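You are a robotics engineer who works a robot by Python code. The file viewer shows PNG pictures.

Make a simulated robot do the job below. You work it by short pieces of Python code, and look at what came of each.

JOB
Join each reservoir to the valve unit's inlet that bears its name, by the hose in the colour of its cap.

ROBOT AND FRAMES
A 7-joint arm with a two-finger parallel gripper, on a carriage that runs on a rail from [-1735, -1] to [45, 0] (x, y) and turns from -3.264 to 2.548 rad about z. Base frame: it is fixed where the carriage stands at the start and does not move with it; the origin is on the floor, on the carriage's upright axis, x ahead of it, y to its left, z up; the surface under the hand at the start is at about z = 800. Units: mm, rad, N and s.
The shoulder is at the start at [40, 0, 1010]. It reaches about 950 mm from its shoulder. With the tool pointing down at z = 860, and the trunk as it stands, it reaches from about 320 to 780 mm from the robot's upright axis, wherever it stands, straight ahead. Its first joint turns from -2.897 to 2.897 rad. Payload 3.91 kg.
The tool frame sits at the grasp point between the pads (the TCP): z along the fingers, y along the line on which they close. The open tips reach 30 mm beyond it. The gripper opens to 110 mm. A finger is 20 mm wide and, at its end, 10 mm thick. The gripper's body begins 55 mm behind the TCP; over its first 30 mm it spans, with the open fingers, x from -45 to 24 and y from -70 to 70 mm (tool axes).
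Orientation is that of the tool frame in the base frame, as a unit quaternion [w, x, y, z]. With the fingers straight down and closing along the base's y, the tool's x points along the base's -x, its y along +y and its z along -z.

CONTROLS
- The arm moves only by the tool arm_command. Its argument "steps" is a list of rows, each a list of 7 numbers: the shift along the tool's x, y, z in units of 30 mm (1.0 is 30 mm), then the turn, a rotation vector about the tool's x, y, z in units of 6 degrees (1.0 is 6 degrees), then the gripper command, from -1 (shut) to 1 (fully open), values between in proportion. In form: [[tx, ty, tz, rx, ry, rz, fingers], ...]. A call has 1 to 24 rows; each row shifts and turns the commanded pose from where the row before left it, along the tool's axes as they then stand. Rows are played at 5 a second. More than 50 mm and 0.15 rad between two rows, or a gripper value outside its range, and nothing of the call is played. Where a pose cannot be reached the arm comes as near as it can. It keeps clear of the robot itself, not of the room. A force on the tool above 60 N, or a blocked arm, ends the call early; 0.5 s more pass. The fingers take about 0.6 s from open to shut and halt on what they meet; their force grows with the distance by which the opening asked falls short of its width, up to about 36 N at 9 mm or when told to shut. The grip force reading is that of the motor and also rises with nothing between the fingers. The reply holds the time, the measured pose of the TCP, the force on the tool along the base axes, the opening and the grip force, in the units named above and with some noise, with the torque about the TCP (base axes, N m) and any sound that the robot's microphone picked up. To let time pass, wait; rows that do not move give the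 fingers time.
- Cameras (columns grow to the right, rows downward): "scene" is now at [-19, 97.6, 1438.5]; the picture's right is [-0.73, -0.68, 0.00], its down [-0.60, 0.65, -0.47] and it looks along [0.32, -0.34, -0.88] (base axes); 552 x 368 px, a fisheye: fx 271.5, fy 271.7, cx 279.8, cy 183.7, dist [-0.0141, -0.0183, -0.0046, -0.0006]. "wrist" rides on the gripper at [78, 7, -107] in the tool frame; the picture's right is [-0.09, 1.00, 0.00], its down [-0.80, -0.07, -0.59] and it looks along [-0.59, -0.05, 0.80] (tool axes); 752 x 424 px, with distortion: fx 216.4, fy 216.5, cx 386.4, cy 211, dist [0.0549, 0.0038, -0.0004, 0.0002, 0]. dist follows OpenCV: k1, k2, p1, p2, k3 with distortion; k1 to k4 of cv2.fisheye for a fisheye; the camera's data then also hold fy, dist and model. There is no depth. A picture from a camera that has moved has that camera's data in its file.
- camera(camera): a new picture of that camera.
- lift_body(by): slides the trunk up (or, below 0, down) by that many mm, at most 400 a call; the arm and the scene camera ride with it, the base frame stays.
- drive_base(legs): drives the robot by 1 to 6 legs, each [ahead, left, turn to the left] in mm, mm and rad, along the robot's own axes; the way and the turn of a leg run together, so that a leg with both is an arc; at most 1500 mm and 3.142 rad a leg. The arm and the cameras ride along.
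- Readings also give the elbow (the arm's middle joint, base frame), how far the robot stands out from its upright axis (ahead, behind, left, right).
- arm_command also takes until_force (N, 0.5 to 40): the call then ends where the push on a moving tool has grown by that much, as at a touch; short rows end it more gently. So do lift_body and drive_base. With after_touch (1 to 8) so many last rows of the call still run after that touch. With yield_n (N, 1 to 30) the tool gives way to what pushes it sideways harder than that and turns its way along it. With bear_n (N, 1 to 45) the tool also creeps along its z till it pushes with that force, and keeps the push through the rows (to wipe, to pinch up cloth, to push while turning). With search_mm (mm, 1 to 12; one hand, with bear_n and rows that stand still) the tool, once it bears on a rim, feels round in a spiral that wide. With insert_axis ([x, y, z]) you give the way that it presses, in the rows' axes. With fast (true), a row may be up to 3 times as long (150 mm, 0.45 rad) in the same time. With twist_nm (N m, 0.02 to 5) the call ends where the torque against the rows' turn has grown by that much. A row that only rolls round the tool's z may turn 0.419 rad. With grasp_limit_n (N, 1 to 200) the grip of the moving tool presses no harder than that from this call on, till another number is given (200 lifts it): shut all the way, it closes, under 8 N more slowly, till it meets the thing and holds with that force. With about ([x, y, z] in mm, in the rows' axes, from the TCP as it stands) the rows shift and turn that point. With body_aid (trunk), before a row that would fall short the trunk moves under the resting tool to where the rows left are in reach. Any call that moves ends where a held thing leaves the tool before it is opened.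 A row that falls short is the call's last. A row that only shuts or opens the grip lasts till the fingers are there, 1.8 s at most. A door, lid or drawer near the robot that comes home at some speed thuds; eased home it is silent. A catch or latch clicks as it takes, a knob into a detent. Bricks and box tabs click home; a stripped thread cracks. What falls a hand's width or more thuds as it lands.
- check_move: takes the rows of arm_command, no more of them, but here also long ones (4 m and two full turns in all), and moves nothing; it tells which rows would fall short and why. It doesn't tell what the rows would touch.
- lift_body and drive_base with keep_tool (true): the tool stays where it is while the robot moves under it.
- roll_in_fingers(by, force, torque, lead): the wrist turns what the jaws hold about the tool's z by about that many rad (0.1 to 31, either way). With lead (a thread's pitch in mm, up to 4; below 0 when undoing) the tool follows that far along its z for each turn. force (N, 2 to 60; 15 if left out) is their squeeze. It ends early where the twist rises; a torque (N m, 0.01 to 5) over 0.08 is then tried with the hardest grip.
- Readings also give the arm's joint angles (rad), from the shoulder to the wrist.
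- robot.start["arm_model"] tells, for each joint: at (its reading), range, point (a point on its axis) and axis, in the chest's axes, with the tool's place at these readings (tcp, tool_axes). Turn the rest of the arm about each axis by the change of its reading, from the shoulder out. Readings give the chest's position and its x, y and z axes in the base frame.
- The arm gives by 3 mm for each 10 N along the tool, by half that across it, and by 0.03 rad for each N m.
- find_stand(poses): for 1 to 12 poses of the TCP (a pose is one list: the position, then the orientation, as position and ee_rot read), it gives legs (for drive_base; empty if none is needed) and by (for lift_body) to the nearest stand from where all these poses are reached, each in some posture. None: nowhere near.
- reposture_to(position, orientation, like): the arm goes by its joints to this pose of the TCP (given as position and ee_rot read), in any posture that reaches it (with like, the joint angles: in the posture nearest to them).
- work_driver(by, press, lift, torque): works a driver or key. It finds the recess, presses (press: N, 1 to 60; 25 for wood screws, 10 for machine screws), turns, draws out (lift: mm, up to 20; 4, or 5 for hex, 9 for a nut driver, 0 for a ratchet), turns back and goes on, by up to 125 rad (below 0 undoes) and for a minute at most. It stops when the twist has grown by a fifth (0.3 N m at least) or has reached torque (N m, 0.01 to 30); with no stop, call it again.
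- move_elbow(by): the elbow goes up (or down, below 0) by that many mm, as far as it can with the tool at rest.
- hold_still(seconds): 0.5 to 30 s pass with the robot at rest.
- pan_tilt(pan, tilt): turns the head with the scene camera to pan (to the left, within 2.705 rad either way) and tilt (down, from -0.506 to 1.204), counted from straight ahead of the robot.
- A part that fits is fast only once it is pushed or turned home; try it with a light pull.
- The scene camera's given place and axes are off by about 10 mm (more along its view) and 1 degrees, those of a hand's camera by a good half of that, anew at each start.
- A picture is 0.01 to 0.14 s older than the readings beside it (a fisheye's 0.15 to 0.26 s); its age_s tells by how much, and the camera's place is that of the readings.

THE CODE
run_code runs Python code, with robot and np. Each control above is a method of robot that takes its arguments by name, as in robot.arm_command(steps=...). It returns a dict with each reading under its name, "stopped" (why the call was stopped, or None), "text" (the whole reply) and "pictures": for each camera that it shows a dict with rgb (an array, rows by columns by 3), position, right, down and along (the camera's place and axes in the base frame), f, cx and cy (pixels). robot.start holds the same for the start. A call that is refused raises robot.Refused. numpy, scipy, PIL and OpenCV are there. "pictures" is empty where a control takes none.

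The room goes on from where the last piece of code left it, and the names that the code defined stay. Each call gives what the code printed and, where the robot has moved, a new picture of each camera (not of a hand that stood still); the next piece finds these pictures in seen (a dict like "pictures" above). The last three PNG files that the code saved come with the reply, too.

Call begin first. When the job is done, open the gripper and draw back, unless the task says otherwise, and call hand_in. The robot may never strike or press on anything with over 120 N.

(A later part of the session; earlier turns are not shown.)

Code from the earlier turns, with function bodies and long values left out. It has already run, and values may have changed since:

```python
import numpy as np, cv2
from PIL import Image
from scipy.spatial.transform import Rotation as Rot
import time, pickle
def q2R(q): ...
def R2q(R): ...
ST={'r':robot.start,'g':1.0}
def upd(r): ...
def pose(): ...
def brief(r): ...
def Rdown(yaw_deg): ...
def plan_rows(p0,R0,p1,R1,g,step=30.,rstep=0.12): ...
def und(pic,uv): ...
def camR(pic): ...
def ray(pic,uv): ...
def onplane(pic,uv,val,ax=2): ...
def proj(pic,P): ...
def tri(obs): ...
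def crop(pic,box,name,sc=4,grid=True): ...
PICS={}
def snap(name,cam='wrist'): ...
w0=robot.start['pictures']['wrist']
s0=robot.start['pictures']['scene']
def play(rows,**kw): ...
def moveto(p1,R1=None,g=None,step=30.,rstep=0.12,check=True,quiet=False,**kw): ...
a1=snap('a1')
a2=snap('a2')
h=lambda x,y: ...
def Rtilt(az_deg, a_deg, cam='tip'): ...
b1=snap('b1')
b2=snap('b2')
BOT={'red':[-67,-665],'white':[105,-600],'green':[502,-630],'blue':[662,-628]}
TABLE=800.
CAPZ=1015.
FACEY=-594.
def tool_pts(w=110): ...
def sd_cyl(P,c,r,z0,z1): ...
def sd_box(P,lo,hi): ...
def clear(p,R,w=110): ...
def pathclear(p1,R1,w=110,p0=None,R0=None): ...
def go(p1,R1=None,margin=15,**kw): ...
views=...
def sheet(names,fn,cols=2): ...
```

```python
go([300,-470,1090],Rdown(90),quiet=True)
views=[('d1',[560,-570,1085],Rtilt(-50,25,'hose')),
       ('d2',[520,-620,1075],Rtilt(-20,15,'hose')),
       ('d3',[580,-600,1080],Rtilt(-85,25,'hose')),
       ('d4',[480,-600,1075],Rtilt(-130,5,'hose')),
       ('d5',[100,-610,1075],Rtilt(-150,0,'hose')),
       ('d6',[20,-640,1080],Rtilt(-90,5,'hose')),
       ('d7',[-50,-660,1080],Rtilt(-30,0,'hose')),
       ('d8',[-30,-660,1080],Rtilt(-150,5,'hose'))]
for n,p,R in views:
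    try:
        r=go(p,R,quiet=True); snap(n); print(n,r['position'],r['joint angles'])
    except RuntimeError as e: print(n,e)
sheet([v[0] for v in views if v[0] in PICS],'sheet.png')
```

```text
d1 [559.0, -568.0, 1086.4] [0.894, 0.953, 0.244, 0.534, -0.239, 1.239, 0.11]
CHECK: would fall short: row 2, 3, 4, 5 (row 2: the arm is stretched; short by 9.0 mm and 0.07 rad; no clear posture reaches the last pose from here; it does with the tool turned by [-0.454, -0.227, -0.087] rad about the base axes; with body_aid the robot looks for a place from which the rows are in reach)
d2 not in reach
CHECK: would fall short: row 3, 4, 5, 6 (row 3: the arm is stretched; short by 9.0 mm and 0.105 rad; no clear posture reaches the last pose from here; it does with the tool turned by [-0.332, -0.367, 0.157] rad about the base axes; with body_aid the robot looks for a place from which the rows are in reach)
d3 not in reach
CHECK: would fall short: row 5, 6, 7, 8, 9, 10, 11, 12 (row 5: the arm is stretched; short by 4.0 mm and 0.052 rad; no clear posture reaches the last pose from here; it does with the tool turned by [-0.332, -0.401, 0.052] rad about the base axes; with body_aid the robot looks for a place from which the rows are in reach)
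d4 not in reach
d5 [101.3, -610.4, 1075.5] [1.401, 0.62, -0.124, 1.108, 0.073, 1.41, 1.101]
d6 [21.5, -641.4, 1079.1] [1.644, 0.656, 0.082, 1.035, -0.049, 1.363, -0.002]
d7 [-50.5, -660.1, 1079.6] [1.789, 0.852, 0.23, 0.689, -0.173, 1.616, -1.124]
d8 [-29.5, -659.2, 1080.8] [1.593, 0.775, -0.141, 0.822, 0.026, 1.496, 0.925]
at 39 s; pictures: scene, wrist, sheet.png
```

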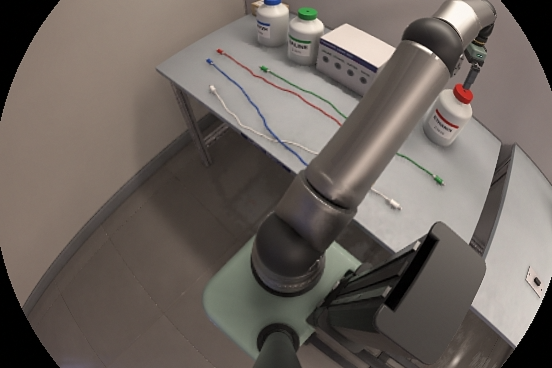

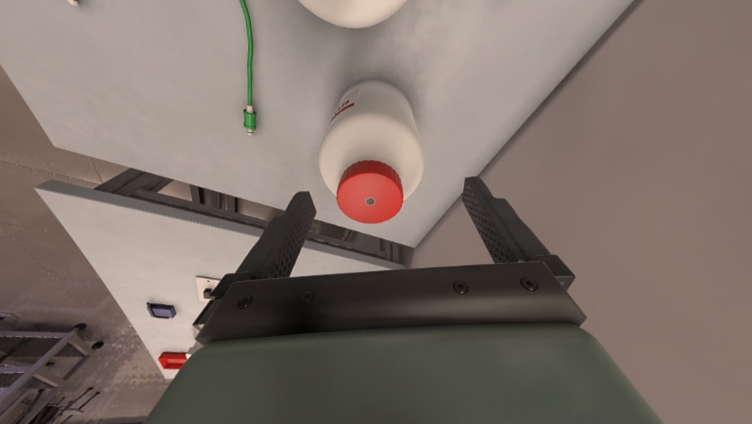

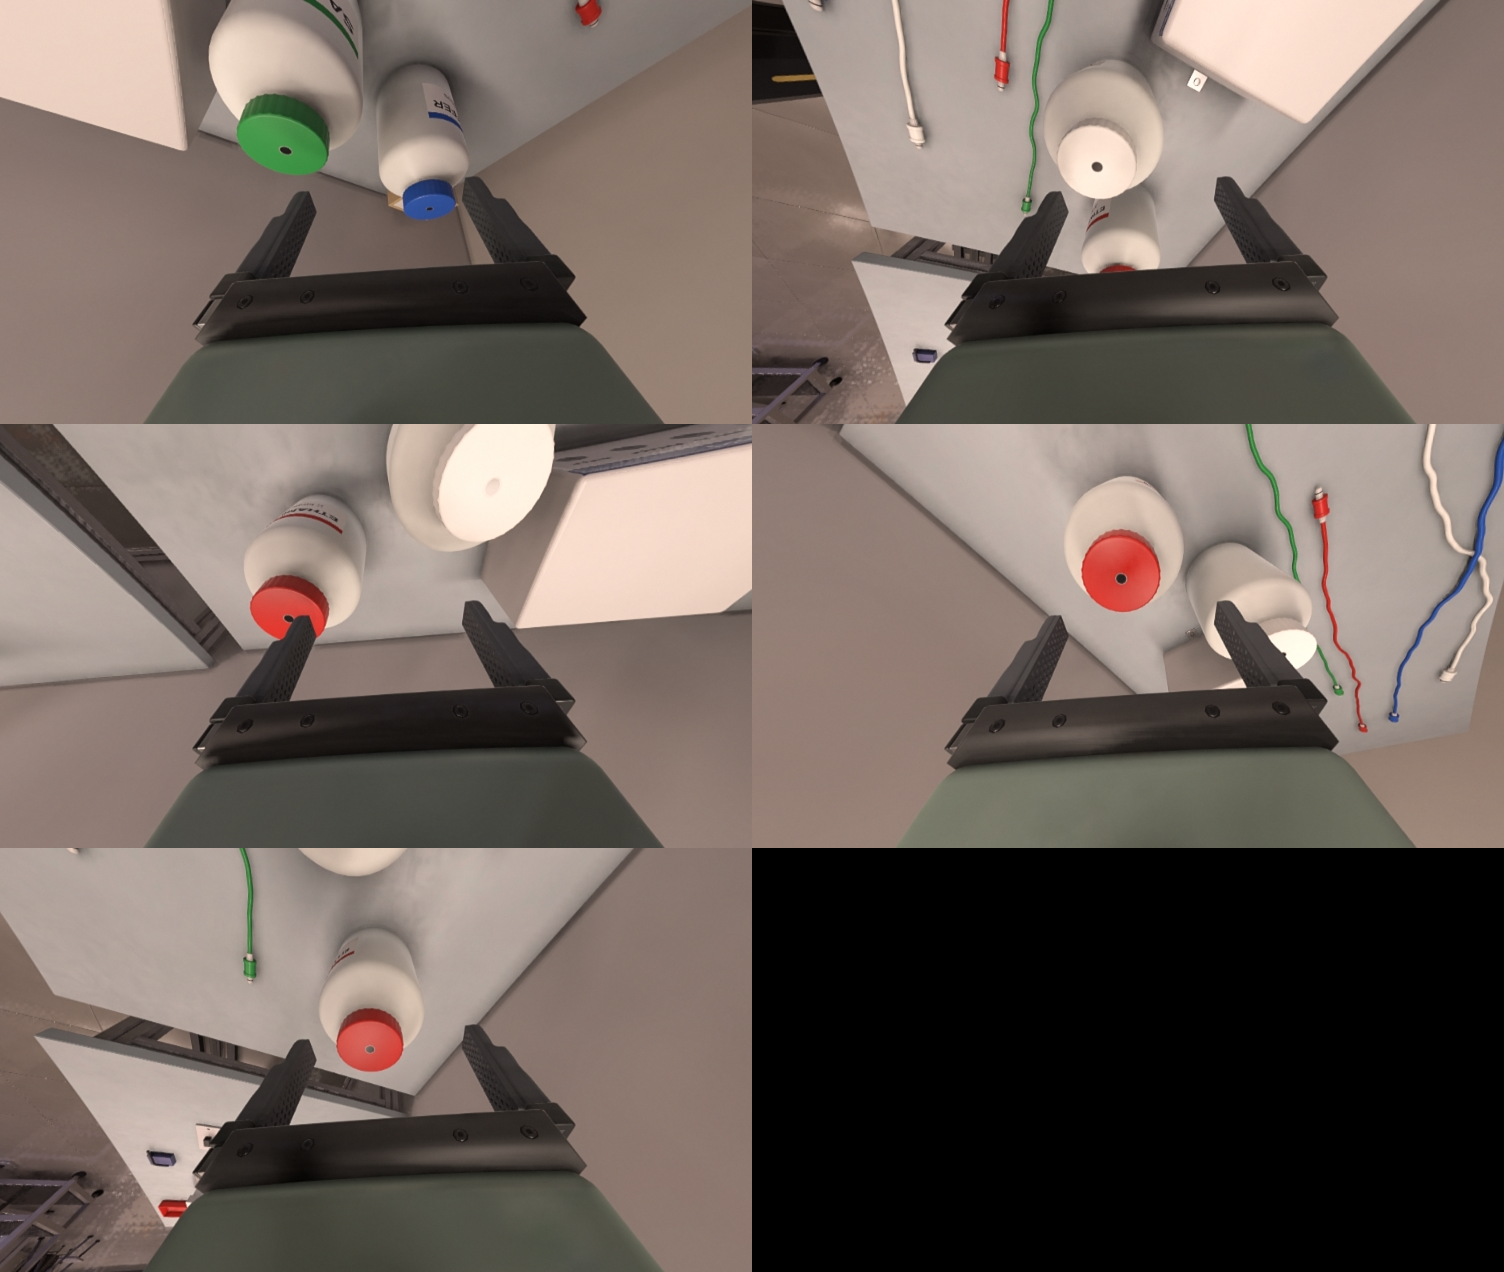

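```python
from scipy.optimize import least_squares
from scipy import ndimage as ndi
w0['tcp']=(np.array(robot.start['position']),q2R(robot.start['ee_rot'])); PICS['w0']=w0
# nominal hand-eye from pictures
Rs=[];ts=[]
for n,p in PICS.items():
    tp,tR=p['tcp']; Rs.append(tR.T@camR(p)); ts.append(tR.T@(p['position']-tp))
RHE=Rot.from_matrix(Rs).mean().as_matrix(); THE=np.mean(ts,0)
print(THE,np.std(ts,0),np.degrees(np.std([(Rot.from_matrix(RHE.T@r)).as_rotvec() for r in Rs],0)))
def rectify(pic,P,e1,e2,half,res=0.25):
    g=np.arange(-half,half+1e-6,res);A,B=np.meshgrid(g,g)
    Q=np.array(P)+A.reshape(-1,1)*np.array(e1)+B.reshape(-1,1)*np.array(e2)
    uv=proj(pic,Q).reshape(len(g),len(g),2).astype(np.float32)
    return cv2.remap(pic['rgb'],uv[...,0],uv[...,1],cv2.INTER_CUBIC,borderMode=cv2.BORDER_REPLICATE),g
def refine(pic,uv,kind):
    if kind=='in': P=onplane(pic,uv,-597,1)[0];e1=[1,0,0];e2=[0,0,1];rad=12.7;half=22
    else: P=onplane(pic,uv,1012,2)[0];e1=[1,0,0];e2=[0,1,0];rad=4.2;half=12
    im,g=rectify(pic,P,e1,e2,half); I=im.astype(float).sum(2) if kind=='in' else im.astype(float).max(2)
    th=np.arange(0,6.28,0.08)
    def score(c):
        def ring(r): return ndi.map_coordinates(I,[(c[1]+r*np.sin(th)+half)/0.25,(c[0]+r*np.cos(th)+half)/0.25],order=1,mode='nearest')
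        return -np.mean(ring(c[2]+1.0)-ring(c[2]-1.0))
    from scipy.optimize import minimize
    best=min(([a,b,rad] for a in np.arange(-4,4.1,1) for b in np.arange(-4,4.1,1)),key=score)
    o=minimize(score,best,method='Nelder-Mead',options=dict(initial_simplex=np.array(best)+np.vstack([np.zeros(3),np.eye(3)*.5]),xatol=.01))
    c=o.x; Q=P+c[0]*np.array(e1)+c[1]*np.array(e2)
    vis=cv2.resize(im,(120,120)); s=120/(2*half); cv2.circle(vis,(int((c[0]+half)*s*16),int((c[1]+half)*s*16)),int(c[2]*s*16),(255,255,0),1,cv2.LINE_AA,4)
    return proj(pic,Q)[0],c,vis
man={'a1':{'i2':(515,183),'i3':(540,181),'i4':(566,179),'red':(363,263),'white':(448,226),'green':(700,230)},
'a2':{'i1':(351,208),'i2':(373,206),'i3':(395,205),'i4':(417,203),'red':(204,289),'blue':(594,254)},
'w0':{'red':(118,104)},
'b1':{'i1':(336,178),'i2':(374,174),'i3':(412,171),'i4':(451,167)},
'b2':{'i2':(368,218),'i3':(424,214)},
'c1':{'i1':(325,251),'i2':(374,247),'i3':(424,244)},
'c2':{'i2':(364,236),'i3':(405,241),'i4':(440,245)},
'c3':{'i1':(356,252),'i2':(388,242),'i3':(428,231)},
'c4':{'i1':(333,266),'i2':(377,263),'i3':(422,260),'i4':(468,257)},
'c5':{'i1':(458,228),'i3':(524,167),'i4':(580,118)},
'c6':{'i1':(218,168),'i2':(269,201),'i4':(338,243)},
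'd1':{'green':(286,150),'blue':(429,208)},
'd5':{'white':(345,166)},'d6':{'red':(289,194),'white':(492,62)},'d7':{'red':(369,154)},'d8':{'red':(370,201)}}
OBS=[];V=[]
for n,d in man.items():
    for k,uv in d.items():
        u,c,vis=refine(PICS[n],uv,'in' if k[0]=='i' else 'cap'); OBS.append((n,k,u)); cv2.putText(vis,n+k,(2,12),0,.4,(0,255,255));V.append(vis)
while len(V)%10: V.append(np.zeros_like(V[0]))
Image.fromarray(np.vstack([np.hstack(V[i:i+10]) for i in range(0,len(V),10)])).save('sheet.png')
CAL=np.zeros(6)
def fix(pic,cal=None):
    if cal is None: cal=CAL
    q=dict(pic); raw=pic.get('raw',pic); R=camR(raw); q['raw']=raw
    q['position']=np.array(raw['position'])+R@cal[:3]; R2=R@Rot.from_rotvec(cal[3:6]).as_matrix()
    q['right'],q['down'],q['along']=R2.T; return q
def ba(OBS,show=True):
    keys=sorted({k for _,k,_ in OBS}); X0=[tri([(PICS[n],u) for n,kk,u in OBS if kk==k])[0] for k in keys]
    def res(x):
        F={n:fix(PICS[n],x[:6]) for n in {o[0] for o in OBS}}; X=x[6:].reshape(-1,3)
        r=[proj(F[n],X[keys.index(k)])[0]-u for n,k,u in OBS]
        return np.r_[np.ravel(r),x[:3]/6*0.4,x[3:6]/0.01*0.4]
    o=least_squares(res,np.r_[np.zeros(6),np.ravel(X0)],loss='soft_l1',f_scale=0.6,x_scale=np.r_[1,1,1,.003,.003,.003,np.ones(3*len(keys))])
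    r=o.fun[:-6].reshape(-1,2); cov=np.linalg.inv(o.jac.T@o.jac)*np.mean(r**2); sd=np.sqrt(np.diag(cov))
    if show:
        print('cal',o.x[:3].round(2),np.degrees(o.x[3:6]).round(2),'sd',sd[:3].round(2),np.degrees(sd[3:6]).round(2),'rms',np.sqrt(np.mean(r**2)))
        for i,k in enumerate(keys): print(k,o.x[6+3*i:9+3*i].round(1),sd[6+3*i:9+3*i].round(2))
        print([(n,k,*e.round(1)) for (n,k,u),e in zip(OBS,r) if np.abs(e).max()>0.6])
    return o.x[:6],{k:o.x[6+3*i:9+3*i] for i,k in enumerate(keys)}
CAL,PT=ba(OBS)
```

```text
[  77.96838502    6.41063902 -106.62300649] [1.19182293 0.70346098 1.08141394] [0.05815717 0.07590121 0.07978649]
cal [-0.79 -7.45 -4.7 ] [-0.29  0.3   0.55] sd [0.36 0.94 0.88] [0.07 0.06 0.06] rms 0.4247024516923047
blue [ 685.7 -638.9 1006.5] [8.32 7.34 6.36]
green [ 501.7 -623.6 1010.8] [0.46 0.94 1.28]
i1 [ 227.  -590.7  868.7] [0.41 0.63 1.14]
i2 [ 279.2 -590.   869.3] [0.33 0.55 1.04]
i3 [ 331.3 -589.9  869.3] [0.33 0.51 1.04]
i4 [ 383.4 -589.8  869.6] [0.39 0.55 1.15]
red [ -72.4 -662.5 1011.7] [0.34 0.3  1.38]
white [  93.6 -575.5 1013.5] [0.37 0.4  1.54]
[('a1', 'i3', np.float64(0.6), np.float64(0.0)), ('a1', 'i4', np.float64(0.8), np.float64(-0.0)), ('a2', 'red', np.float64(-1.1), np.float64(-0.1)), ('b1', 'i2', np.float64(-0.6), np.float64(0.1)), ('b1', 'i3', np.float64(-0.6), np.float64(0.1)), ('b1', 'i4', np.float64(-0.6), np.float64(0.2)), ('c1', 'i1', np.float64(1.0), np.float64(0.3)), ('c1', 'i2', np.float64(0.6), np.float64(0.5)), ('c2', 'i2', np.float64(-0.2), np.float64(-0.7)), ('c4', 'i1', np.float64(-0.7), np.float64(0.7)), ('d5', 'white', np.float64(-1.5), np.float64(-0.5)), ('d6', 'red', np.float64(1.0), np.float64(-0.0))]
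at 39 s; pictures: sheet.png
```

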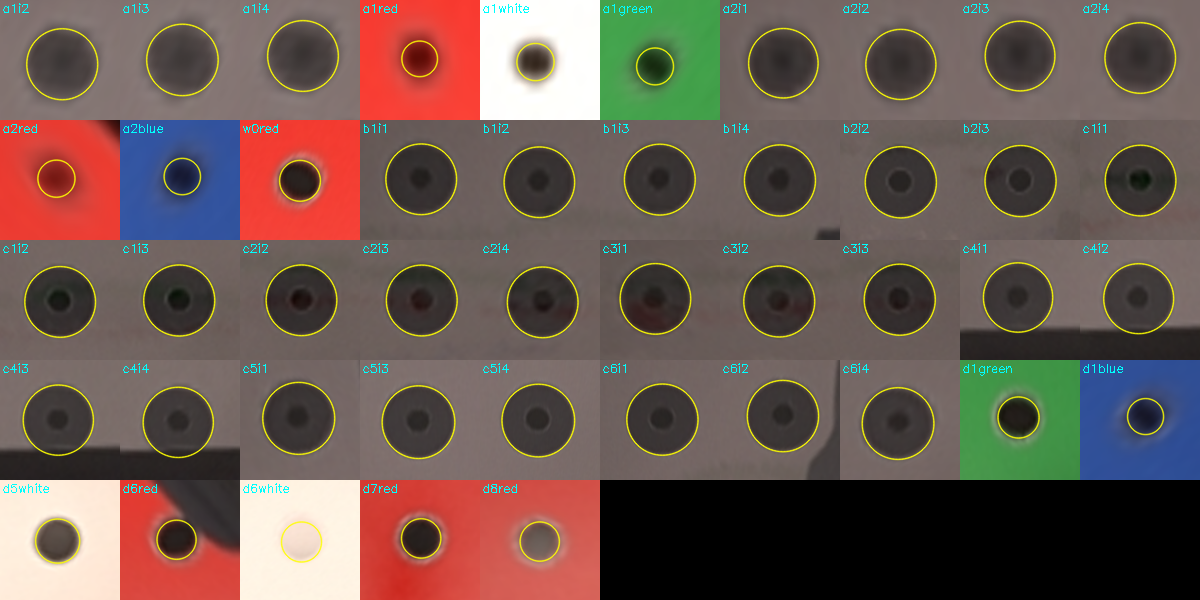

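```python
for n,p in PICS.items():
    tp,tR=p['tcp']; print(n,(tR.T@(p['position']-tp)).round(1),p['age_s'])
r=robot.camera(camera='wrist'); print(r['text']); print(r.keys())
for i in range(3):
    r=robot.hold_still(seconds=0.5); print(r['position'],r['ee_rot'],r['wrist_force'],robot.camera(camera='wrist')['pictures']['wrist']['position'])
print(r['text'])
```

```text
a1 [  76.2    5.8 -105.7] 0.051
a2 [  77.1    6.2 -105.6] 0.051
b1 [  77.9    6.6 -107.3] 0.034
b2 [  78.2    5.4 -107.5] 0.044
c1 [  80.3    4.8 -107.3] 0.028
c2 [  78.3    7.  -108.2] 0.044
c3 [  80.     6.2 -106.8] 0.044
c4 [  76.6    6.6 -105. ] 0.044
c5 [  76.6    6.  -105. ] 0.044
c6 [  79.7    6.7 -108.7] 0.044
d1 [  77.8    7.4 -105.8] 0.044
d5 [  76.6    6.6 -105.9] 0.028
d6 [  78.2    6.1 -107.5] 0.044
d7 [  78.4    6.5 -106.2] 0.044
d8 [  77.4    7.  -106. ] 0.044
w0 [  78.1    7.7 -107.5] 0.051
taken
dict_keys(['stopped', 'text', 'taken', 'pictures'])
[-29.6, -659.1, 1080.9] [0.012, 0.965, 0.259, -0.044] [0.2, 0.0, 0.2] [  49.  -621.7 1179.4]
[-29.6, -659.1, 1080.9] [0.012, 0.965, 0.259, -0.044] [0.5, -0.3, 0.4] [  48.9 -621.7 1179.3]
[-29.6, -659.1, 1080.9] [0.012, 0.965, 0.259, -0.044] [0.1, -0.3, -0.4] [  48.9 -621.7 1179.3]
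clock: 40.5
position: [-29.6, -659.1, 1080.9]
ee_rot: [0.012, 0.965, 0.259, -0.044]
wrist_force: [0.1, -0.3, -0.4]
mean force: [-0.08, 0.3, -0.21]
ft_torque: [0.03, 0.0, 0.0]
grip_width: 110.2
grasp_force: 0.1
joint angles: [1.593, 0.775, -0.141, 0.822, 0.026, 1.496, 0.923]
elbow: [27.7, -292.1, 1253.2]
trunk travel left (down, up): [-455.0, 135.0]
robot x, y, heading: [-1.5, -1.2, 0.004]
stands out: [255.0, 1945.0, 227.0, 726.0]
chest position: [-0.7, 0.2, 1008.7]
chest axes: [[1.0, 0.0, 0.0], [0.0, 1.0, 0.0], [0.0, 0.0, 1.0]]
head pan, tilt: [-0.824, 1.082]
at 40 s; pictures: scene, wrist
```

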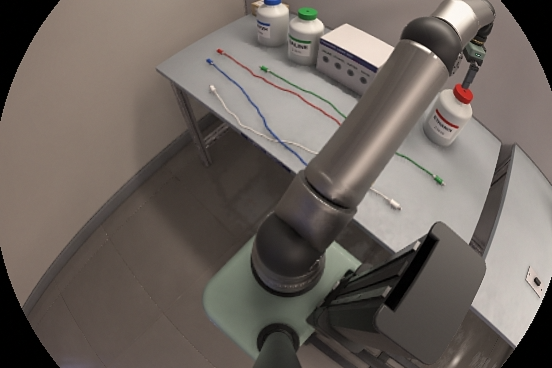

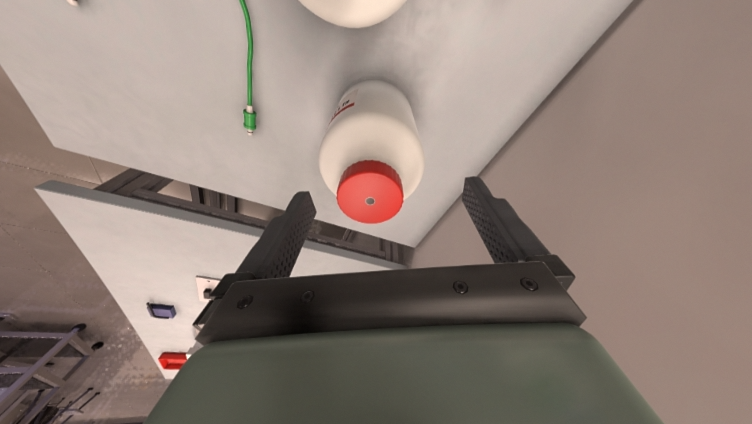

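```python
PICS_C=dict(PICS)
def from_tcp(p):
    q=dict(p); tp,tR=p['tcp']; tR2=camR(p)@RHE.T; q['position']=tp+tR2@THE; return q
PICS={n:from_tcp(p) for n,p in PICS_C.items()}
CAL2,PT2=ba(OBS)
PICS=PICS_C
for n,p in PICS.items():
    tp,tR=p['tcp']; print(n,(p['position']-tp-tR@THE).round(1))
```

```text
cal [-0.5  -7.98 -4.12] [-0.41  0.2   0.6 ] sd [0.28 0.84 0.77] [0.07 0.04 0.05] rms 0.3871351579550944
blue [ 693.2 -647.  1001. ] [7.26 6.5  5.58]
green [ 500.7 -622.6 1012.1] [0.42 0.76 1.09]
i1 [ 228.5 -588.9  870.3] [0.34 0.57 1.03]
i2 [ 279.5 -589.9  869.4] [0.29 0.57 0.95]
i3 [ 331.5 -590.8  869. ] [0.29 0.55 0.92]
i4 [ 384.1 -591.6  868.3] [0.34 0.52 0.99]
red [ -72.2 -662.2 1011.8] [0.29 0.3  1.22]
white [  93.9 -576.  1012.7] [0.27 0.25 1.25]
[('a2', 'i1', np.float64(0.1), np.float64(-0.7)), ('c1', 'i1', np.float64(-0.8), np.float64(-0.1)), ('c1', 'i2', np.float64(-1.0), np.float64(-0.5)), ('c1', 'i3', np.float64(-0.8), np.float64(-0.4)), ('c3', 'i2', np.float64(0.1), np.float64(-0.9)), ('c3', 'i3', np.float64(0.6), np.float64(-1.1)), ('c4', 'i1', np.float64(0.8), np.float64(0.5)), ('c6', 'i2', np.float64(-0.7), np.float64(-0.1)), ('d8', 'red', np.float64(0.7), np.float64(0.1))]
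a1 [-0.6 -1.8 -0.9]
a2 [-0.3 -0.9 -1. ]
b1 [0.2 0.2 0.6]
b2 [-1.   0.6  0.6]
c1 [-1.7  2.4  0. ]
c2 [-0.   1.1  1.3]
c3 [ 0.8  1.8 -0.7]
c4 [ 0.1 -1.3 -1.6]
c5 [-1.6 -0.5 -1.4]
c6 [-1.7  1.3  1.7]
d1 [ 1.1  0.3 -0.6]
d5 [-1.1 -0.8 -0.8]
d6 [-0.3  0.3  0.8]
d7 [-0.3  0.3 -0.4]
d8 [-0.2 -0.8 -0.6]
w0 [-0.1  1.3  0.9]
at 40 s; pictures: none, as the robot has not moved
```

```python
BOT.update(red=[-72.3,-662.4],white=[93.7,-575.7],green=[501.2,-623.1],blue=[675,-632]); CAPZ=1012.5; FACEY=-590.
CAL=(CAL+CAL2)/2
go([-150,-470,1080],Rdown(90),quiet=True)
r=go([-165,-485,850],Rdown(90),g=0.0)
e1=snap('e1')
r=go([-165,-485,860],Rtilt(180,0,'hose'))
e2=snap('e2')
for n in('e1','e2'):
    u=proj(fix(PICS[n]),[-165,-486,808])[0]; print(u); crop(PICS[n],(u[0]-60,u[1]-45,u[0]+60,u[1]+45),n+'.png',9)
```

```text
clearance (20.0, 'table', 'finger', np.float64(1.0))
t 44.7 pos [-166.2, -484.9, 849.8] q [0.0, 0.708, 0.707, 0.002] F [-0.2, -0.7, 0.0] T [0.02, -0.02, -0.01] w 55.4 gf 0.1 stop None
  j [1.997, 0.635, 0.033, 1.761, -0.024, 0.749, -0.38] elbow [-63.3, -233.5, 1294.1]
   joints allow a turn about the tool's z of : [4.189, -1.92]
  err [-1.2  0.1 -0.2] [ 0.16 -0.16 -0.08]
clearance (19.7, 'table', 'finger', np.float64(0.0))
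t 48.0 pos [-164.6, -485.2, 859.2] q [0.001, 1.0, 0.0, -0.001] F [-0.1, -0.9, -0.1] T [0.03, -0.03, 0.01] w 55.4 gf 0.2 stop None
  j [1.7, 0.641, -0.356, 1.763, 0.298, 0.787, 0.937] elbow [-5.8, -250.5, 1293.4]
   joints allow a turn about the tool's z of : [2.618, -3.491]
  err [ 0.4 -0.2 -0.8] [-0.11  0.11  0.  ]
[387.58709424 187.94749769]
[387.49644564 180.31352201]
at 48 s; pictures: scene, wrist, e1.png, e2.png
```

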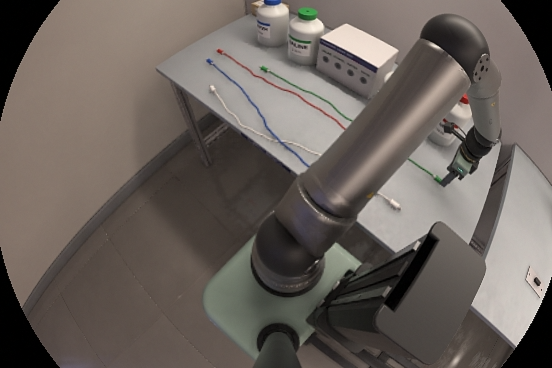

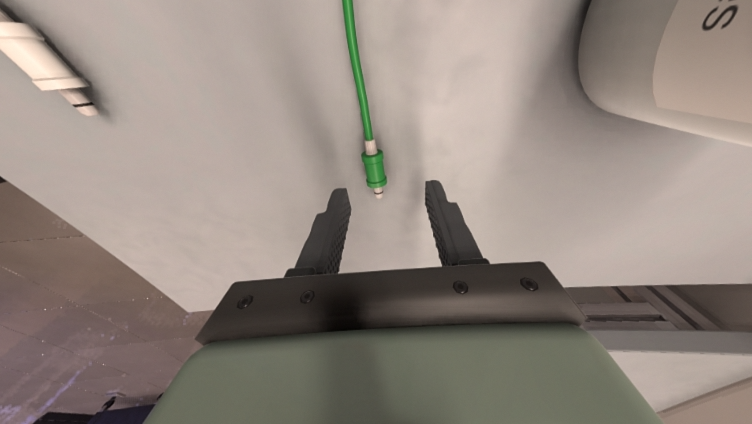

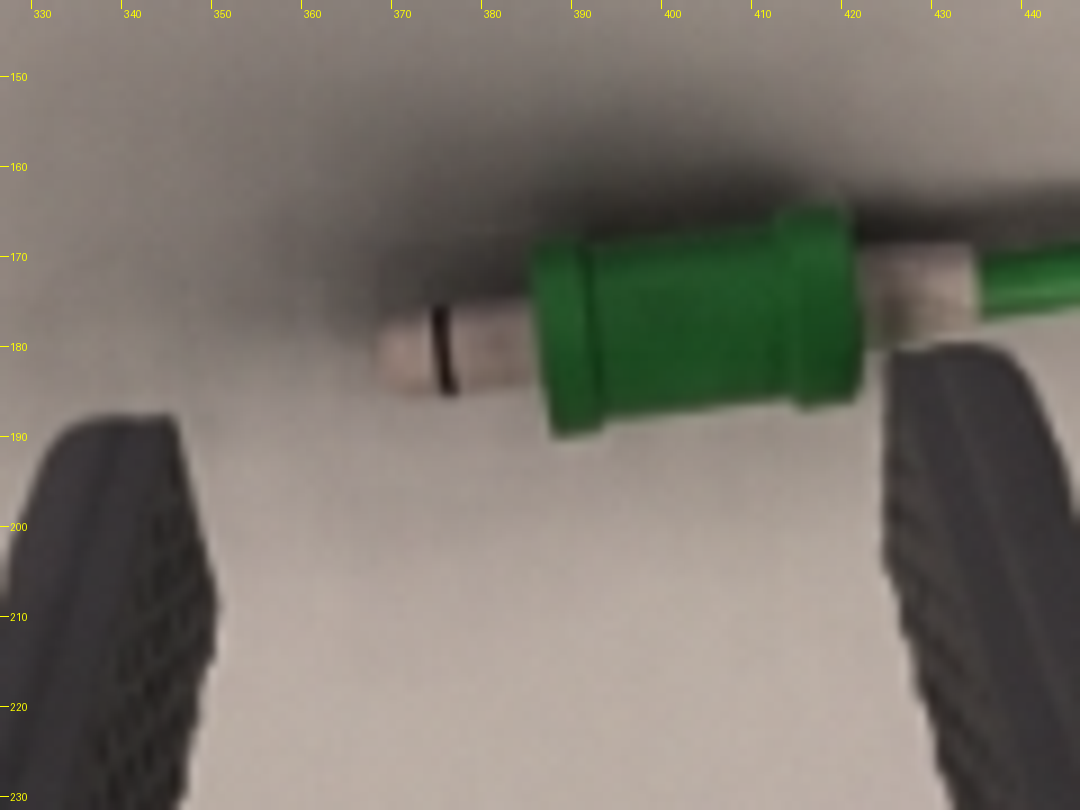

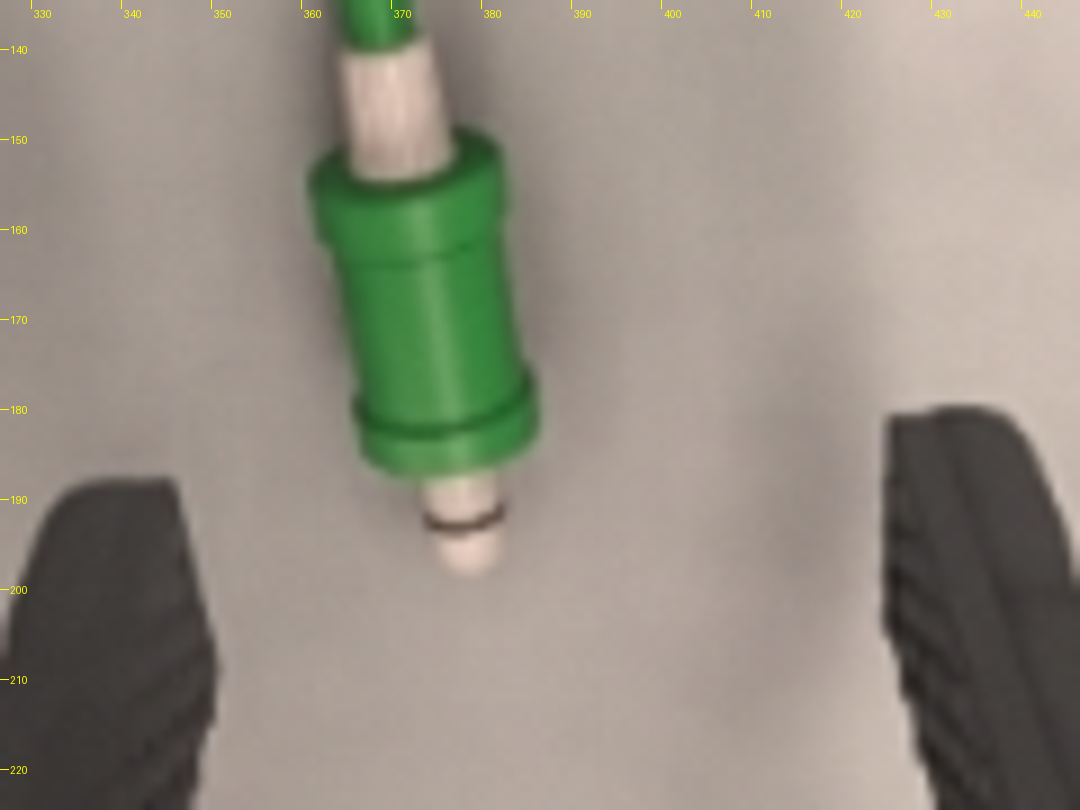

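```python
E1,E2=fix(e1),fix(e2)
print('oring',tri([(E1,(375.7,180.3)),(E2,(378.2,190.5))]))
print('ferrule end',tri([(E1,(435,172.8)),(E2,(369,137))]))
print(onplane(E1,[(368,181),(375.7,180.3),(386.5,179.3),(392,178.8),(413.5,176),(421.3,175.3),(435,172.8)],808.5).round(1))
r=go([-170,-400,850],Rtilt(180,0,'hose'),g=-0.5)
r=upd(robot.arm_command(steps=[[0,0,2/30,0,0,0,-0.5]]*16,until_force=3)); brief(r)
r=upd(robot.hold_still(seconds=0.5)); brief(r)
p,R=pose(); r=moveto(p+[0,0,25])
```

```text
oring (array([-173.16534366, -477.50506765,  809.39016246]), [0.13, 0.13])
ferrule end (array([-128.69717425, -476.12507187,  808.99550905]), [0.14, 0.14])
[[-179.3 -478.1  808.5]
 [-173.3 -478.1  808.5]
 [-165.1 -478.1  808.5]
 [-160.9 -478.1  808.5]
 [-144.6 -477.4  808.5]
 [-138.8 -477.5  808.5]
 [-128.7 -476.5  808.5]]
clearance (20.0, 'table', 'finger', np.float64(1.0))
t 49.0 pos [-170.0, -399.9, 851.6] q [0.002, 1.0, 0.0, -0.001] F [0.4, 0.9, 0.2] T [0.0, -0.03, 0.0] w 27.7 gf 0.0 stop None
  j [1.744, 0.517, -0.374, 2.037, 0.307, 0.637, 0.819] elbow [-11.8, -209.3, 1322.1]
   joints allow a turn about the tool's z of : [2.793, -2.793]
  err [0.  0.1 1.6] [-0.23  0.11  0.  ]
t 51.9 pos [-169.5, -401.3, 830.3] q [0.001, 1.0, 0.0, -0.001] F [0.4, -0.1, 2.0] T [-0.01, 0.01, 0.01] w 27.3 gf 0.0 stop stopped in row 12: the force on the tool changed by as much as was asked; the commanded pose now lies on the row's line, as far along as the tool got
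  j [1.758, 0.559, -0.356, 2.039, 0.335, 0.595, 0.798] elbow [-17.1, -225.4, 1311.9]
   joints allow a turn about the tool's z of : [2.793, -2.793]
   stopped in row 12 : the force on the tool changed by as much as was asked; the commanded pose now lies on the row's line, as far along as the tool got
t 52.4 pos [-169.4, -401.3, 830.3] q [0.001, 1.0, 0.0, -0.002] F [0.1, 0.7, 0.8] T [0.0, 0.01, 0.0] w 27.3 gf 0.1 stop None
  j [1.758, 0.559, -0.356, 2.039, 0.335, 0.595, 0.798] elbow [-17.1, -225.4, 1311.9]
   mean force : [-0.32, -0.27, 0.29]
t 53.1 pos [-170.3, -399.3, 854.1] q [0.001, 1.0, 0.0, -0.001] F [-0.4, 0.0, -0.1] T [0.0, 0.07, 0.0] w 27.4 gf 0.0 stop None
  j [1.733, 0.508, -0.386, 2.035, 0.307, 0.648, 0.82] elbow [-8.8, -211.1, 1323.4]
   joints allow a turn about the tool's z of : [2.793, -2.967]
  err [-0.9  2.  -1.2] [-0.   -0.11  0.  ]
at 53 s; pictures: scene, wrist
```

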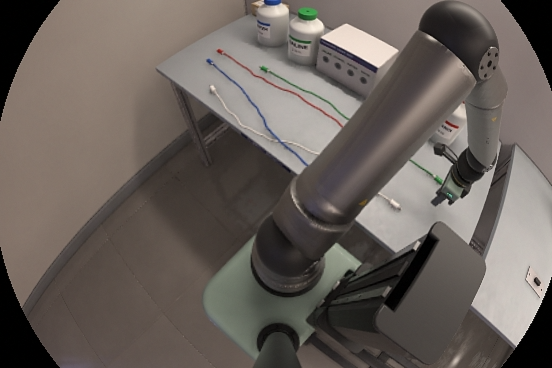

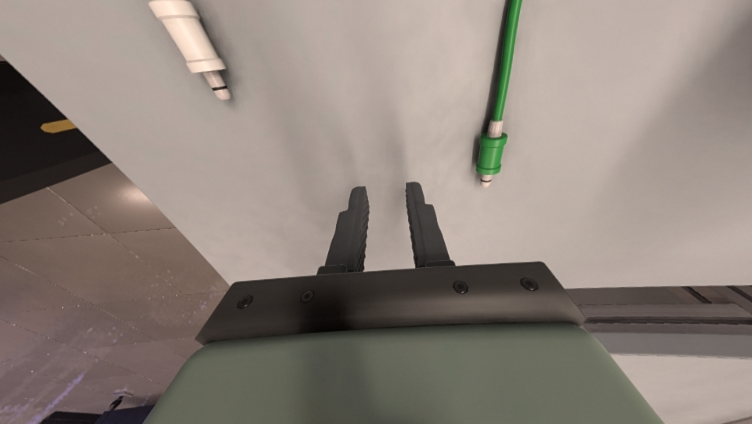

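```python
from scipy.optimize import minimize
TABLE=800.3; PZ=808.7
SEG=[(1.5,14.2,3.5),(14.2,18.4,8.4),(18.4,34.7,7.5),(34.7,40.5,8.4),(40.5,50.6,4.4)]
def plug_edges(tip,u,cam):
    # u: unit vector toward the tip; returns visible edge points and a second point across the edge
    u=np.array(u,float);tip=np.array(tip,float);v=cam-(tip-27*u);v-=u*(v@u);v/=np.linalg.norm(v);n=np.cross(u,v)
    P=[];N=[]
    for s0,s1,r in SEG:
        for s in np.linspace(s0+.7,s1-.7,max(3,int((s1-s0)/1.3))):
            for sg in(-1,1): P.append(tip-s*u+sg*r*n);N.append(sg*n)
    for s,r,a in[(14.2,8.4,1),(40.5,8.4,1),(50.6,4.4,1),(0,2.3,1),(5.4,3.6,1),(6.6,3.6,1)]:
        for t in np.linspace(-1.3,1.3,11 if r>5 else 6):
            P.append(tip-s*u+r*(np.cos(t)*v+np.sin(t)*n));N.append(u)
    P=np.array(P);N=np.array(N)
    d=cam-P;d/=np.linalg.norm(d,axis=1,keepdims=True);vis=np.ones(len(P),bool)
    for k in(1.5,3,5,8,12,16):
        Q=P+d*k;s=(tip-Q)@u;rr=np.linalg.norm(Q-tip+s[:,None]*u,axis=1)
        for s0,s1,r in SEG: vis&=~((s>s0)&(s<s1)&(rr<r-.15))
    return P[vis],N[vis]
def edge_score(pic,I,tip,u,mask=None):
    P,N=plug_edges(tip,u,np.array(pic['position']))
    uv=proj(pic,np.vstack([P,P+N*.5]));a=uv[:len(P)];nn=uv[len(P):]-a;nn/=np.linalg.norm(nn,axis=1,keepdims=True)+1e-9
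    f=lambda q:cv2.remap(I,q[:,0].astype(np.float32)[None],q[:,1].astype(np.float32)[None],cv2.INTER_CUBIC)[0]
    return np.mean(np.sqrt(np.linalg.norm(f(a+nn*.7)-f(a-nn*.7),axis=1)+1))
def prep(pic):
    I=cv2.GaussianBlur(pic['rgb'].astype(np.float32),(0,0),0.6); m=I.mean(2,keepdims=True); return np.ascontiguousarray(m*0.7+(I-m)*2)
def overlay(pic,plugs,name,sc=8,half=(60,45),marks=(),center=None):
    c=proj(pic,np.array(plugs[0][0])-np.array(plugs[0][1])*22)[0] if center is None else center
    x0,y0=int(c[0]-half[0]),int(c[1]-half[1]);im=np.array(crop(pic,(x0,y0,x0+2*half[0],y0+2*half[1]),name,sc))
    T=lambda q:(int((q[0]-x0+.5)*sc),int((q[1]-y0+.5)*sc))
    for tip,u in plugs:
        for q in proj(pic,plug_edges(tip,u,np.array(pic['position']))[0]): cv2.circle(im,T(q),1,(255,255,0),-1)
    for M in marks:
        for q in proj(pic,M): cv2.circle(im,T(q),1,(0,255,255),-1)
    Image.fromarray(im).save(name)
def udir(az,el=0): az=np.radians(az);el=np.radians(el);return np.array([np.cos(az)*np.cos(el),np.sin(az)*np.cos(el),np.sin(el)])
def fit_table(pics,c0,az0,rng=5,arng=8,z=None):
    z=PZ if z is None else z
    Is=[prep(p) for p in pics]
    def f(x):
        u=udir(x[2]);return -sum(edge_score(p,I,np.array([x[0],x[1],z])+28*u,u) for p,I in zip(pics,Is))
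    G=[(c0[0]+a,c0[1]+b,az0+c) for a in np.arange(-rng,rng+.1,1.25) for b in np.arange(-rng,rng+.1,1.25) for c in np.arange(-arng,arng+.1,4)]
    G.sort(key=f)
    o=min((minimize(f,g,method='Nelder-Mead',options=dict(initial_simplex=np.array(g)+np.vstack([np.zeros(3),np.diag([.6,.6,2])]),xatol=.03,fatol=1e-3)) for g in G[:4]),key=lambda o:o.fun)
    return np.array([o.x[0],o.x[1],z]),o.x[2],o.fun
t0=time.time()
print(fit_table([E1],[-151,-477],182),fit_table([E2],[-151,-477],182),time.time()-t0)
C,AZ,_=fit_table([E1,E2],[-151,-477],182)
A=15.;ZC=24.9
Rg=Rtilt(AZ,A,'hose'); pg=C-ZC*Rg[:,2]
r=go(pg+[0,0,22],Rg,g=-0.3,margin=10)
f1=fix(snap('f1'));C1,AZ1,sc=fit_table([f1],C,AZ,3,4);print(C1,AZ1,sc)
overlay(f1,[(C1+28*udir(AZ1),udir(AZ1))],'o.png')
overlay(E1,[(C+28*udir(AZ),udir(AZ))],'o2.png')
```

```text
(array([-151.26211904, -477.72670845,  808.7       ]), np.float64(181.83903126785464), np.float64(-5.823302268981934)) (array([-151.98365064, -476.51536172,  808.7       ]), np.float64(181.81133173613085), np.float64(-6.344655990600586)) 3.0640664100646973
clearance (22.9, 'table', 'finger', np.float64(0.6))
t 54.1 pos [-144.2, -478.5, 856.4] q [0.0, 0.991, 0.013, -0.131] F [0.7, 1.0, -0.9] T [0.02, 0.03, 0.02] w 38.5 gf 0.0 stop None
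  j [1.4, 0.646, -0.565, 1.881, 0.136, 0.618, 1.152] elbow [66.7, -253.2, 1293.7]
   joints allow a turn about the tool's z of : [2.618, -4.887]
  err [ 0.7 -1.3  1.6] [0.19 0.06 0.11]
[-150.16573143 -476.47880696  808.7       ] 181.88945495007732 -6.002333641052246
at 54 s; pictures: scene, wrist, o.png, o2.png
```

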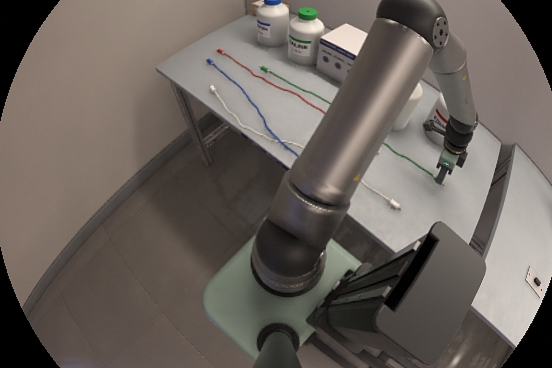

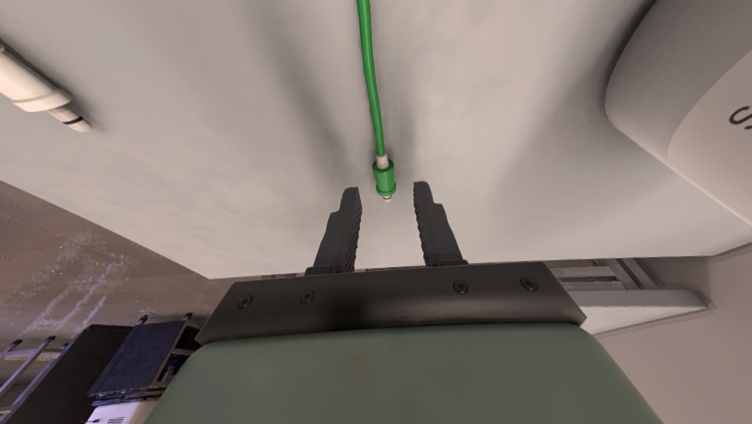

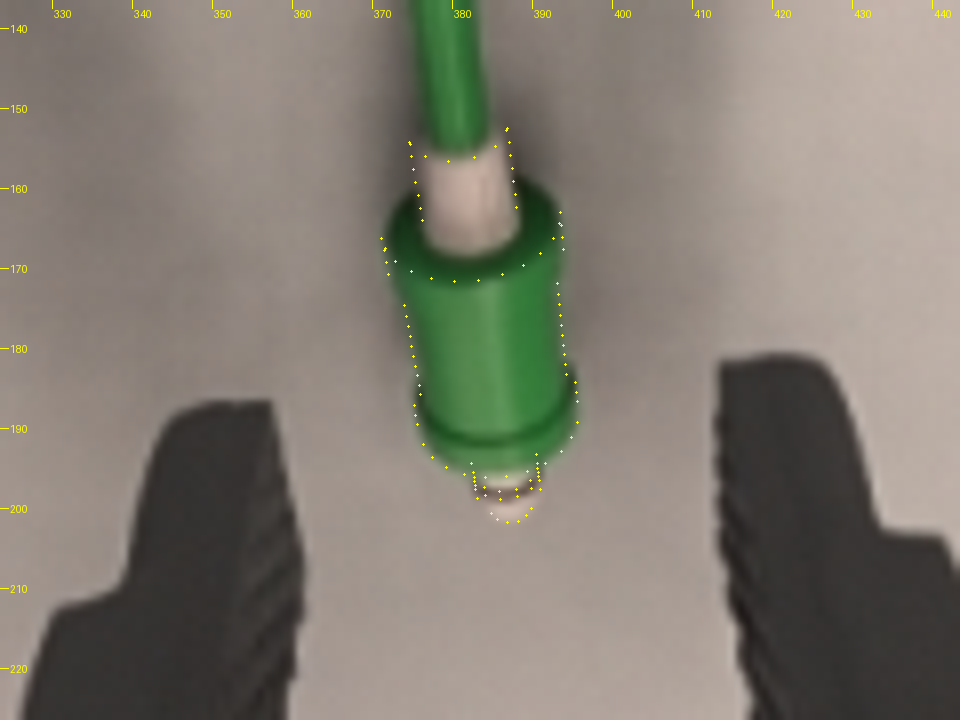

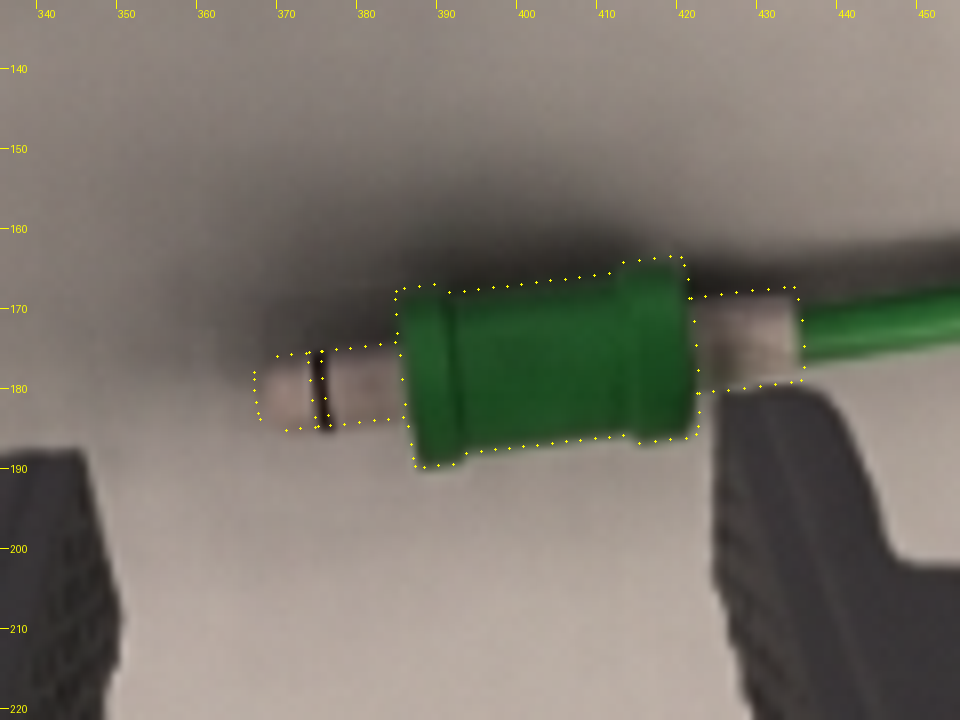

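```python
def toolpic(pic):
    q=dict(pic); q['position']=THE+RHE@CAL[:3]; R2=RHE@Rot.from_rotvec(CAL[3:6]).as_matrix(); q['right'],q['down'],q['along']=R2.T; return q
print(proj(toolpic(f1),[[10,-19.25,30],[10,19.25,30],[-10,-19.25,30],[-10,19.25,30]]).round(1))
def plug_in_tool(pic,C,az):
    # plug pose found in base frame by this (corrected) picture -> tool frame
    tp=toolpic(pic); M=camR(tp)@camR(pic).T
    return tp['position']+M@(C-pic['position']), M@udir(az)
def shift(d,g=None,step=30.,**kw):
    p,R=pose(); g=ST['g'] if g is None else g
    return play(plan_rows(p,R,p+np.array(d,float),R,g,step),**kw)
ct,ut=plug_in_tool(f1,C1,AZ1); print(ct,ut)
p,R=pose(); d=R@(ct-np.array([0,0,ZC])); print(d)
r=shift([d[0],d[1],d[2]+6]); brief(r)
r=shift([0,0,-8],step=1.0,until_force=2.5); brief(r)
f2=fix(snap('f2'));C2,AZ2,sc=fit_table([f2],C1,AZ1,2.5,4);print(C2,AZ2,sc,plug_in_tool(f2,C2,AZ2))
overlay(f2,[(C2+28*udir(AZ2),udir(AZ2))],'o.png')
```

```text
[[358.9 185.9]
 [412.6 181.2]
 [363.3 208.3]
 [413.1 204.2]]
[ 6.73217989 -1.40023405 47.10869145] [-0.96631007  0.00780646  0.25726234]
[  0.6928979    1.49763668 -23.19021031]
t 54.6 pos [-143.3, -476.0, 837.7] q [0.001, 0.991, 0.013, -0.131] F [-1.2, -0.3, -0.1] T [-0.02, -0.02, -0.01] w 38.5 gf 0.0 stop None
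  j [1.41, 0.675, -0.552, 1.892, 0.152, 0.579, 1.148] elbow [61.8, -261.5, 1285.8]
   joints allow a turn about the tool's z of : [2.618, -4.887]
STOPPED stopped in row 8: the force on the tool changed by as much as was asked; the commanded pose now lies on the row's line, as far along as the tool got
t 56.9 pos [-143.9, -477.0, 832.4] q [0.001, 0.991, 0.013, -0.131] F [-0.7, 0.3, 0.1] T [-0.03, 0.01, -0.02] w 38.5 gf 0.0 stop stopped in row 8: the force on the tool changed by as much as was asked; the commanded pose now lies on the row's line, as far along as the tool got
  j [1.415, 0.688, -0.545, 1.892, 0.159, 0.565, 1.145] elbow [63.7, -265.4, 1283.8]
   joints allow a turn about the tool's z of : [2.618, -5.061]
   stopped in row 8 : the force on the tool changed by as much as was asked; the commanded pose now lies on the row's line, as far along as the tool got
[-151.82490713 -477.16405493  808.7       ] 181.80223806266605 -6.130421161651611 (array([-0.64237025, -0.21914474, 23.94447188]), array([-0.96624083,  0.00670465,  0.25755329]))
at 57 s; pictures: scene, wrist, o.png
```

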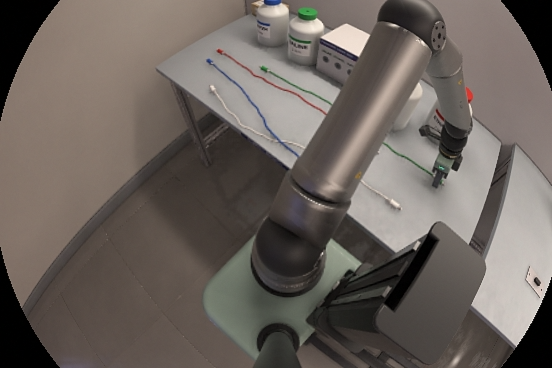

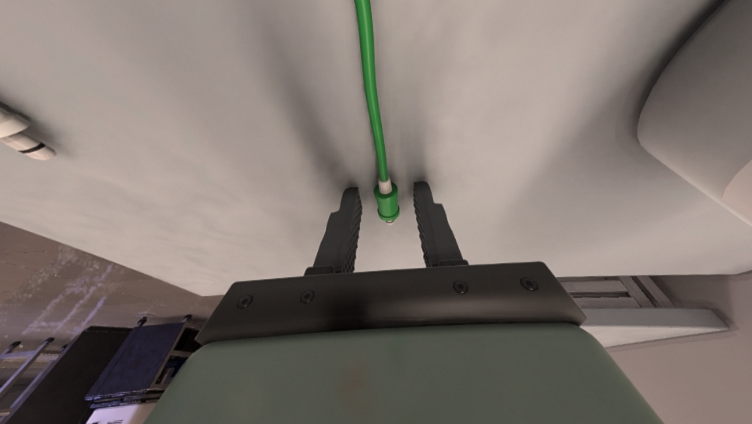

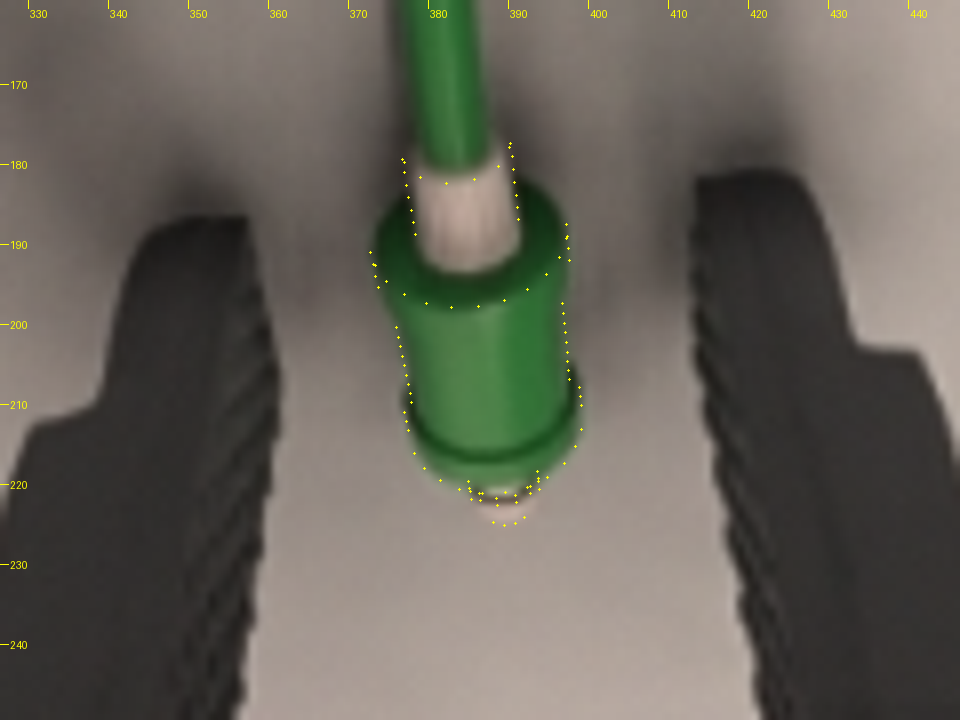

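```python
def grip(g,n=1,**kw):
    r=upd(robot.arm_command(steps=[[0,0,0,0,0,0,g]]*n,**kw)); ST['g']=g; return r
r=grip(-0.62); r=grip(-1,2); brief(r)
f3=snap('f3')
r=shift([0,0,40],step=10); brief(r)
f4=snap('f4')
def fit_hand(pic,c0,u0,rng=3):
    tp=toolpic(pic);I=prep(pic);a0=np.degrees(np.arctan2(u0[2],u0[0]))
    def pu(x):
        a=np.radians(x[2]);u=np.array([np.cos(a),np.sin(np.radians(x[3])),np.sin(a)]);u/=np.linalg.norm(u)
        return np.array(c0)+x[0]*np.array(u0)+np.array([0,x[1],0]),u
    def f(x):
        c,u=pu(x);return -edge_score(tp,I,c+28*u,u)
    G=sorted([(a,0,a0+b,0) for a in np.arange(-rng,rng+.1,.75) for b in np.arange(-6,6.1,2)],key=f)
    o=min((minimize(f,g,method='Nelder-Mead',options=dict(initial_simplex=np.array(g)+np.vstack([np.zeros(4),np.diag([.6,.5,2,1])]),xatol=.03,fatol=1e-3)) for g in G[:3]),key=lambda o:o.fun)
    c,u=pu(o.x);print('in hand',c.round(1),'tilt',round(np.degrees(np.arcsin(u[2])),1),'yaw',round(o.x[3],1),'tip',(c+28*u).round(1),'score',round(o.fun,2));return c,u
ct,ut=plug_in_tool(f2,C2,AZ2)
c3,u3=fit_hand(f3,ct,ut);c4,u4=fit_hand(f4,ct,ut)
overlay(toolpic(f3),[(c3+28*u3,u3)],'o.png',half=(40,40));overlay(toolpic(f4),[(c4+28*u4,u4)],'o2.png',half=(40,40))
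```

```text
t 58.3 pos [-144.0, -477.0, 832.4] q [0.001, 0.991, 0.013, -0.131] F [-0.7, 0.8, -0.5] T [0.01, 0.01, 0.03] w 14.5 gf 35.5 stop None
  j [1.415, 0.688, -0.545, 1.892, 0.159, 0.564, 1.145] elbow [63.7, -265.4, 1283.8]
   mean force : [-0.04, -0.02, 0.19]
   joints allow a turn about the tool's z of : [2.618, -5.061]
t 59.5 pos [-143.4, -477.1, 871.5] q [0.001, 0.991, 0.013, -0.131] F [0.0, -0.8, -0.9] T [0.02, -0.01, 0.02] w 14.5 gf 36.2 stop None
  j [1.381, 0.616, -0.59, 1.881, 0.129, 0.648, 1.148] elbow [66.8, -247.4, 1303.2]
   joints allow a turn about the tool's z of : [2.618, -4.887]
in hand [-1.1 -0.4 24.1] tilt 14.2 yaw -0.2 tip [-28.2  -0.4  30.9] score -5.37
in hand [-0.9 -0.2 24. ] tilt 13.3 yaw -0.1 tip [-28.1  -0.3  30.5] score -5.08
at 60 s; pictures: scene, wrist, o.png, o2.png
```

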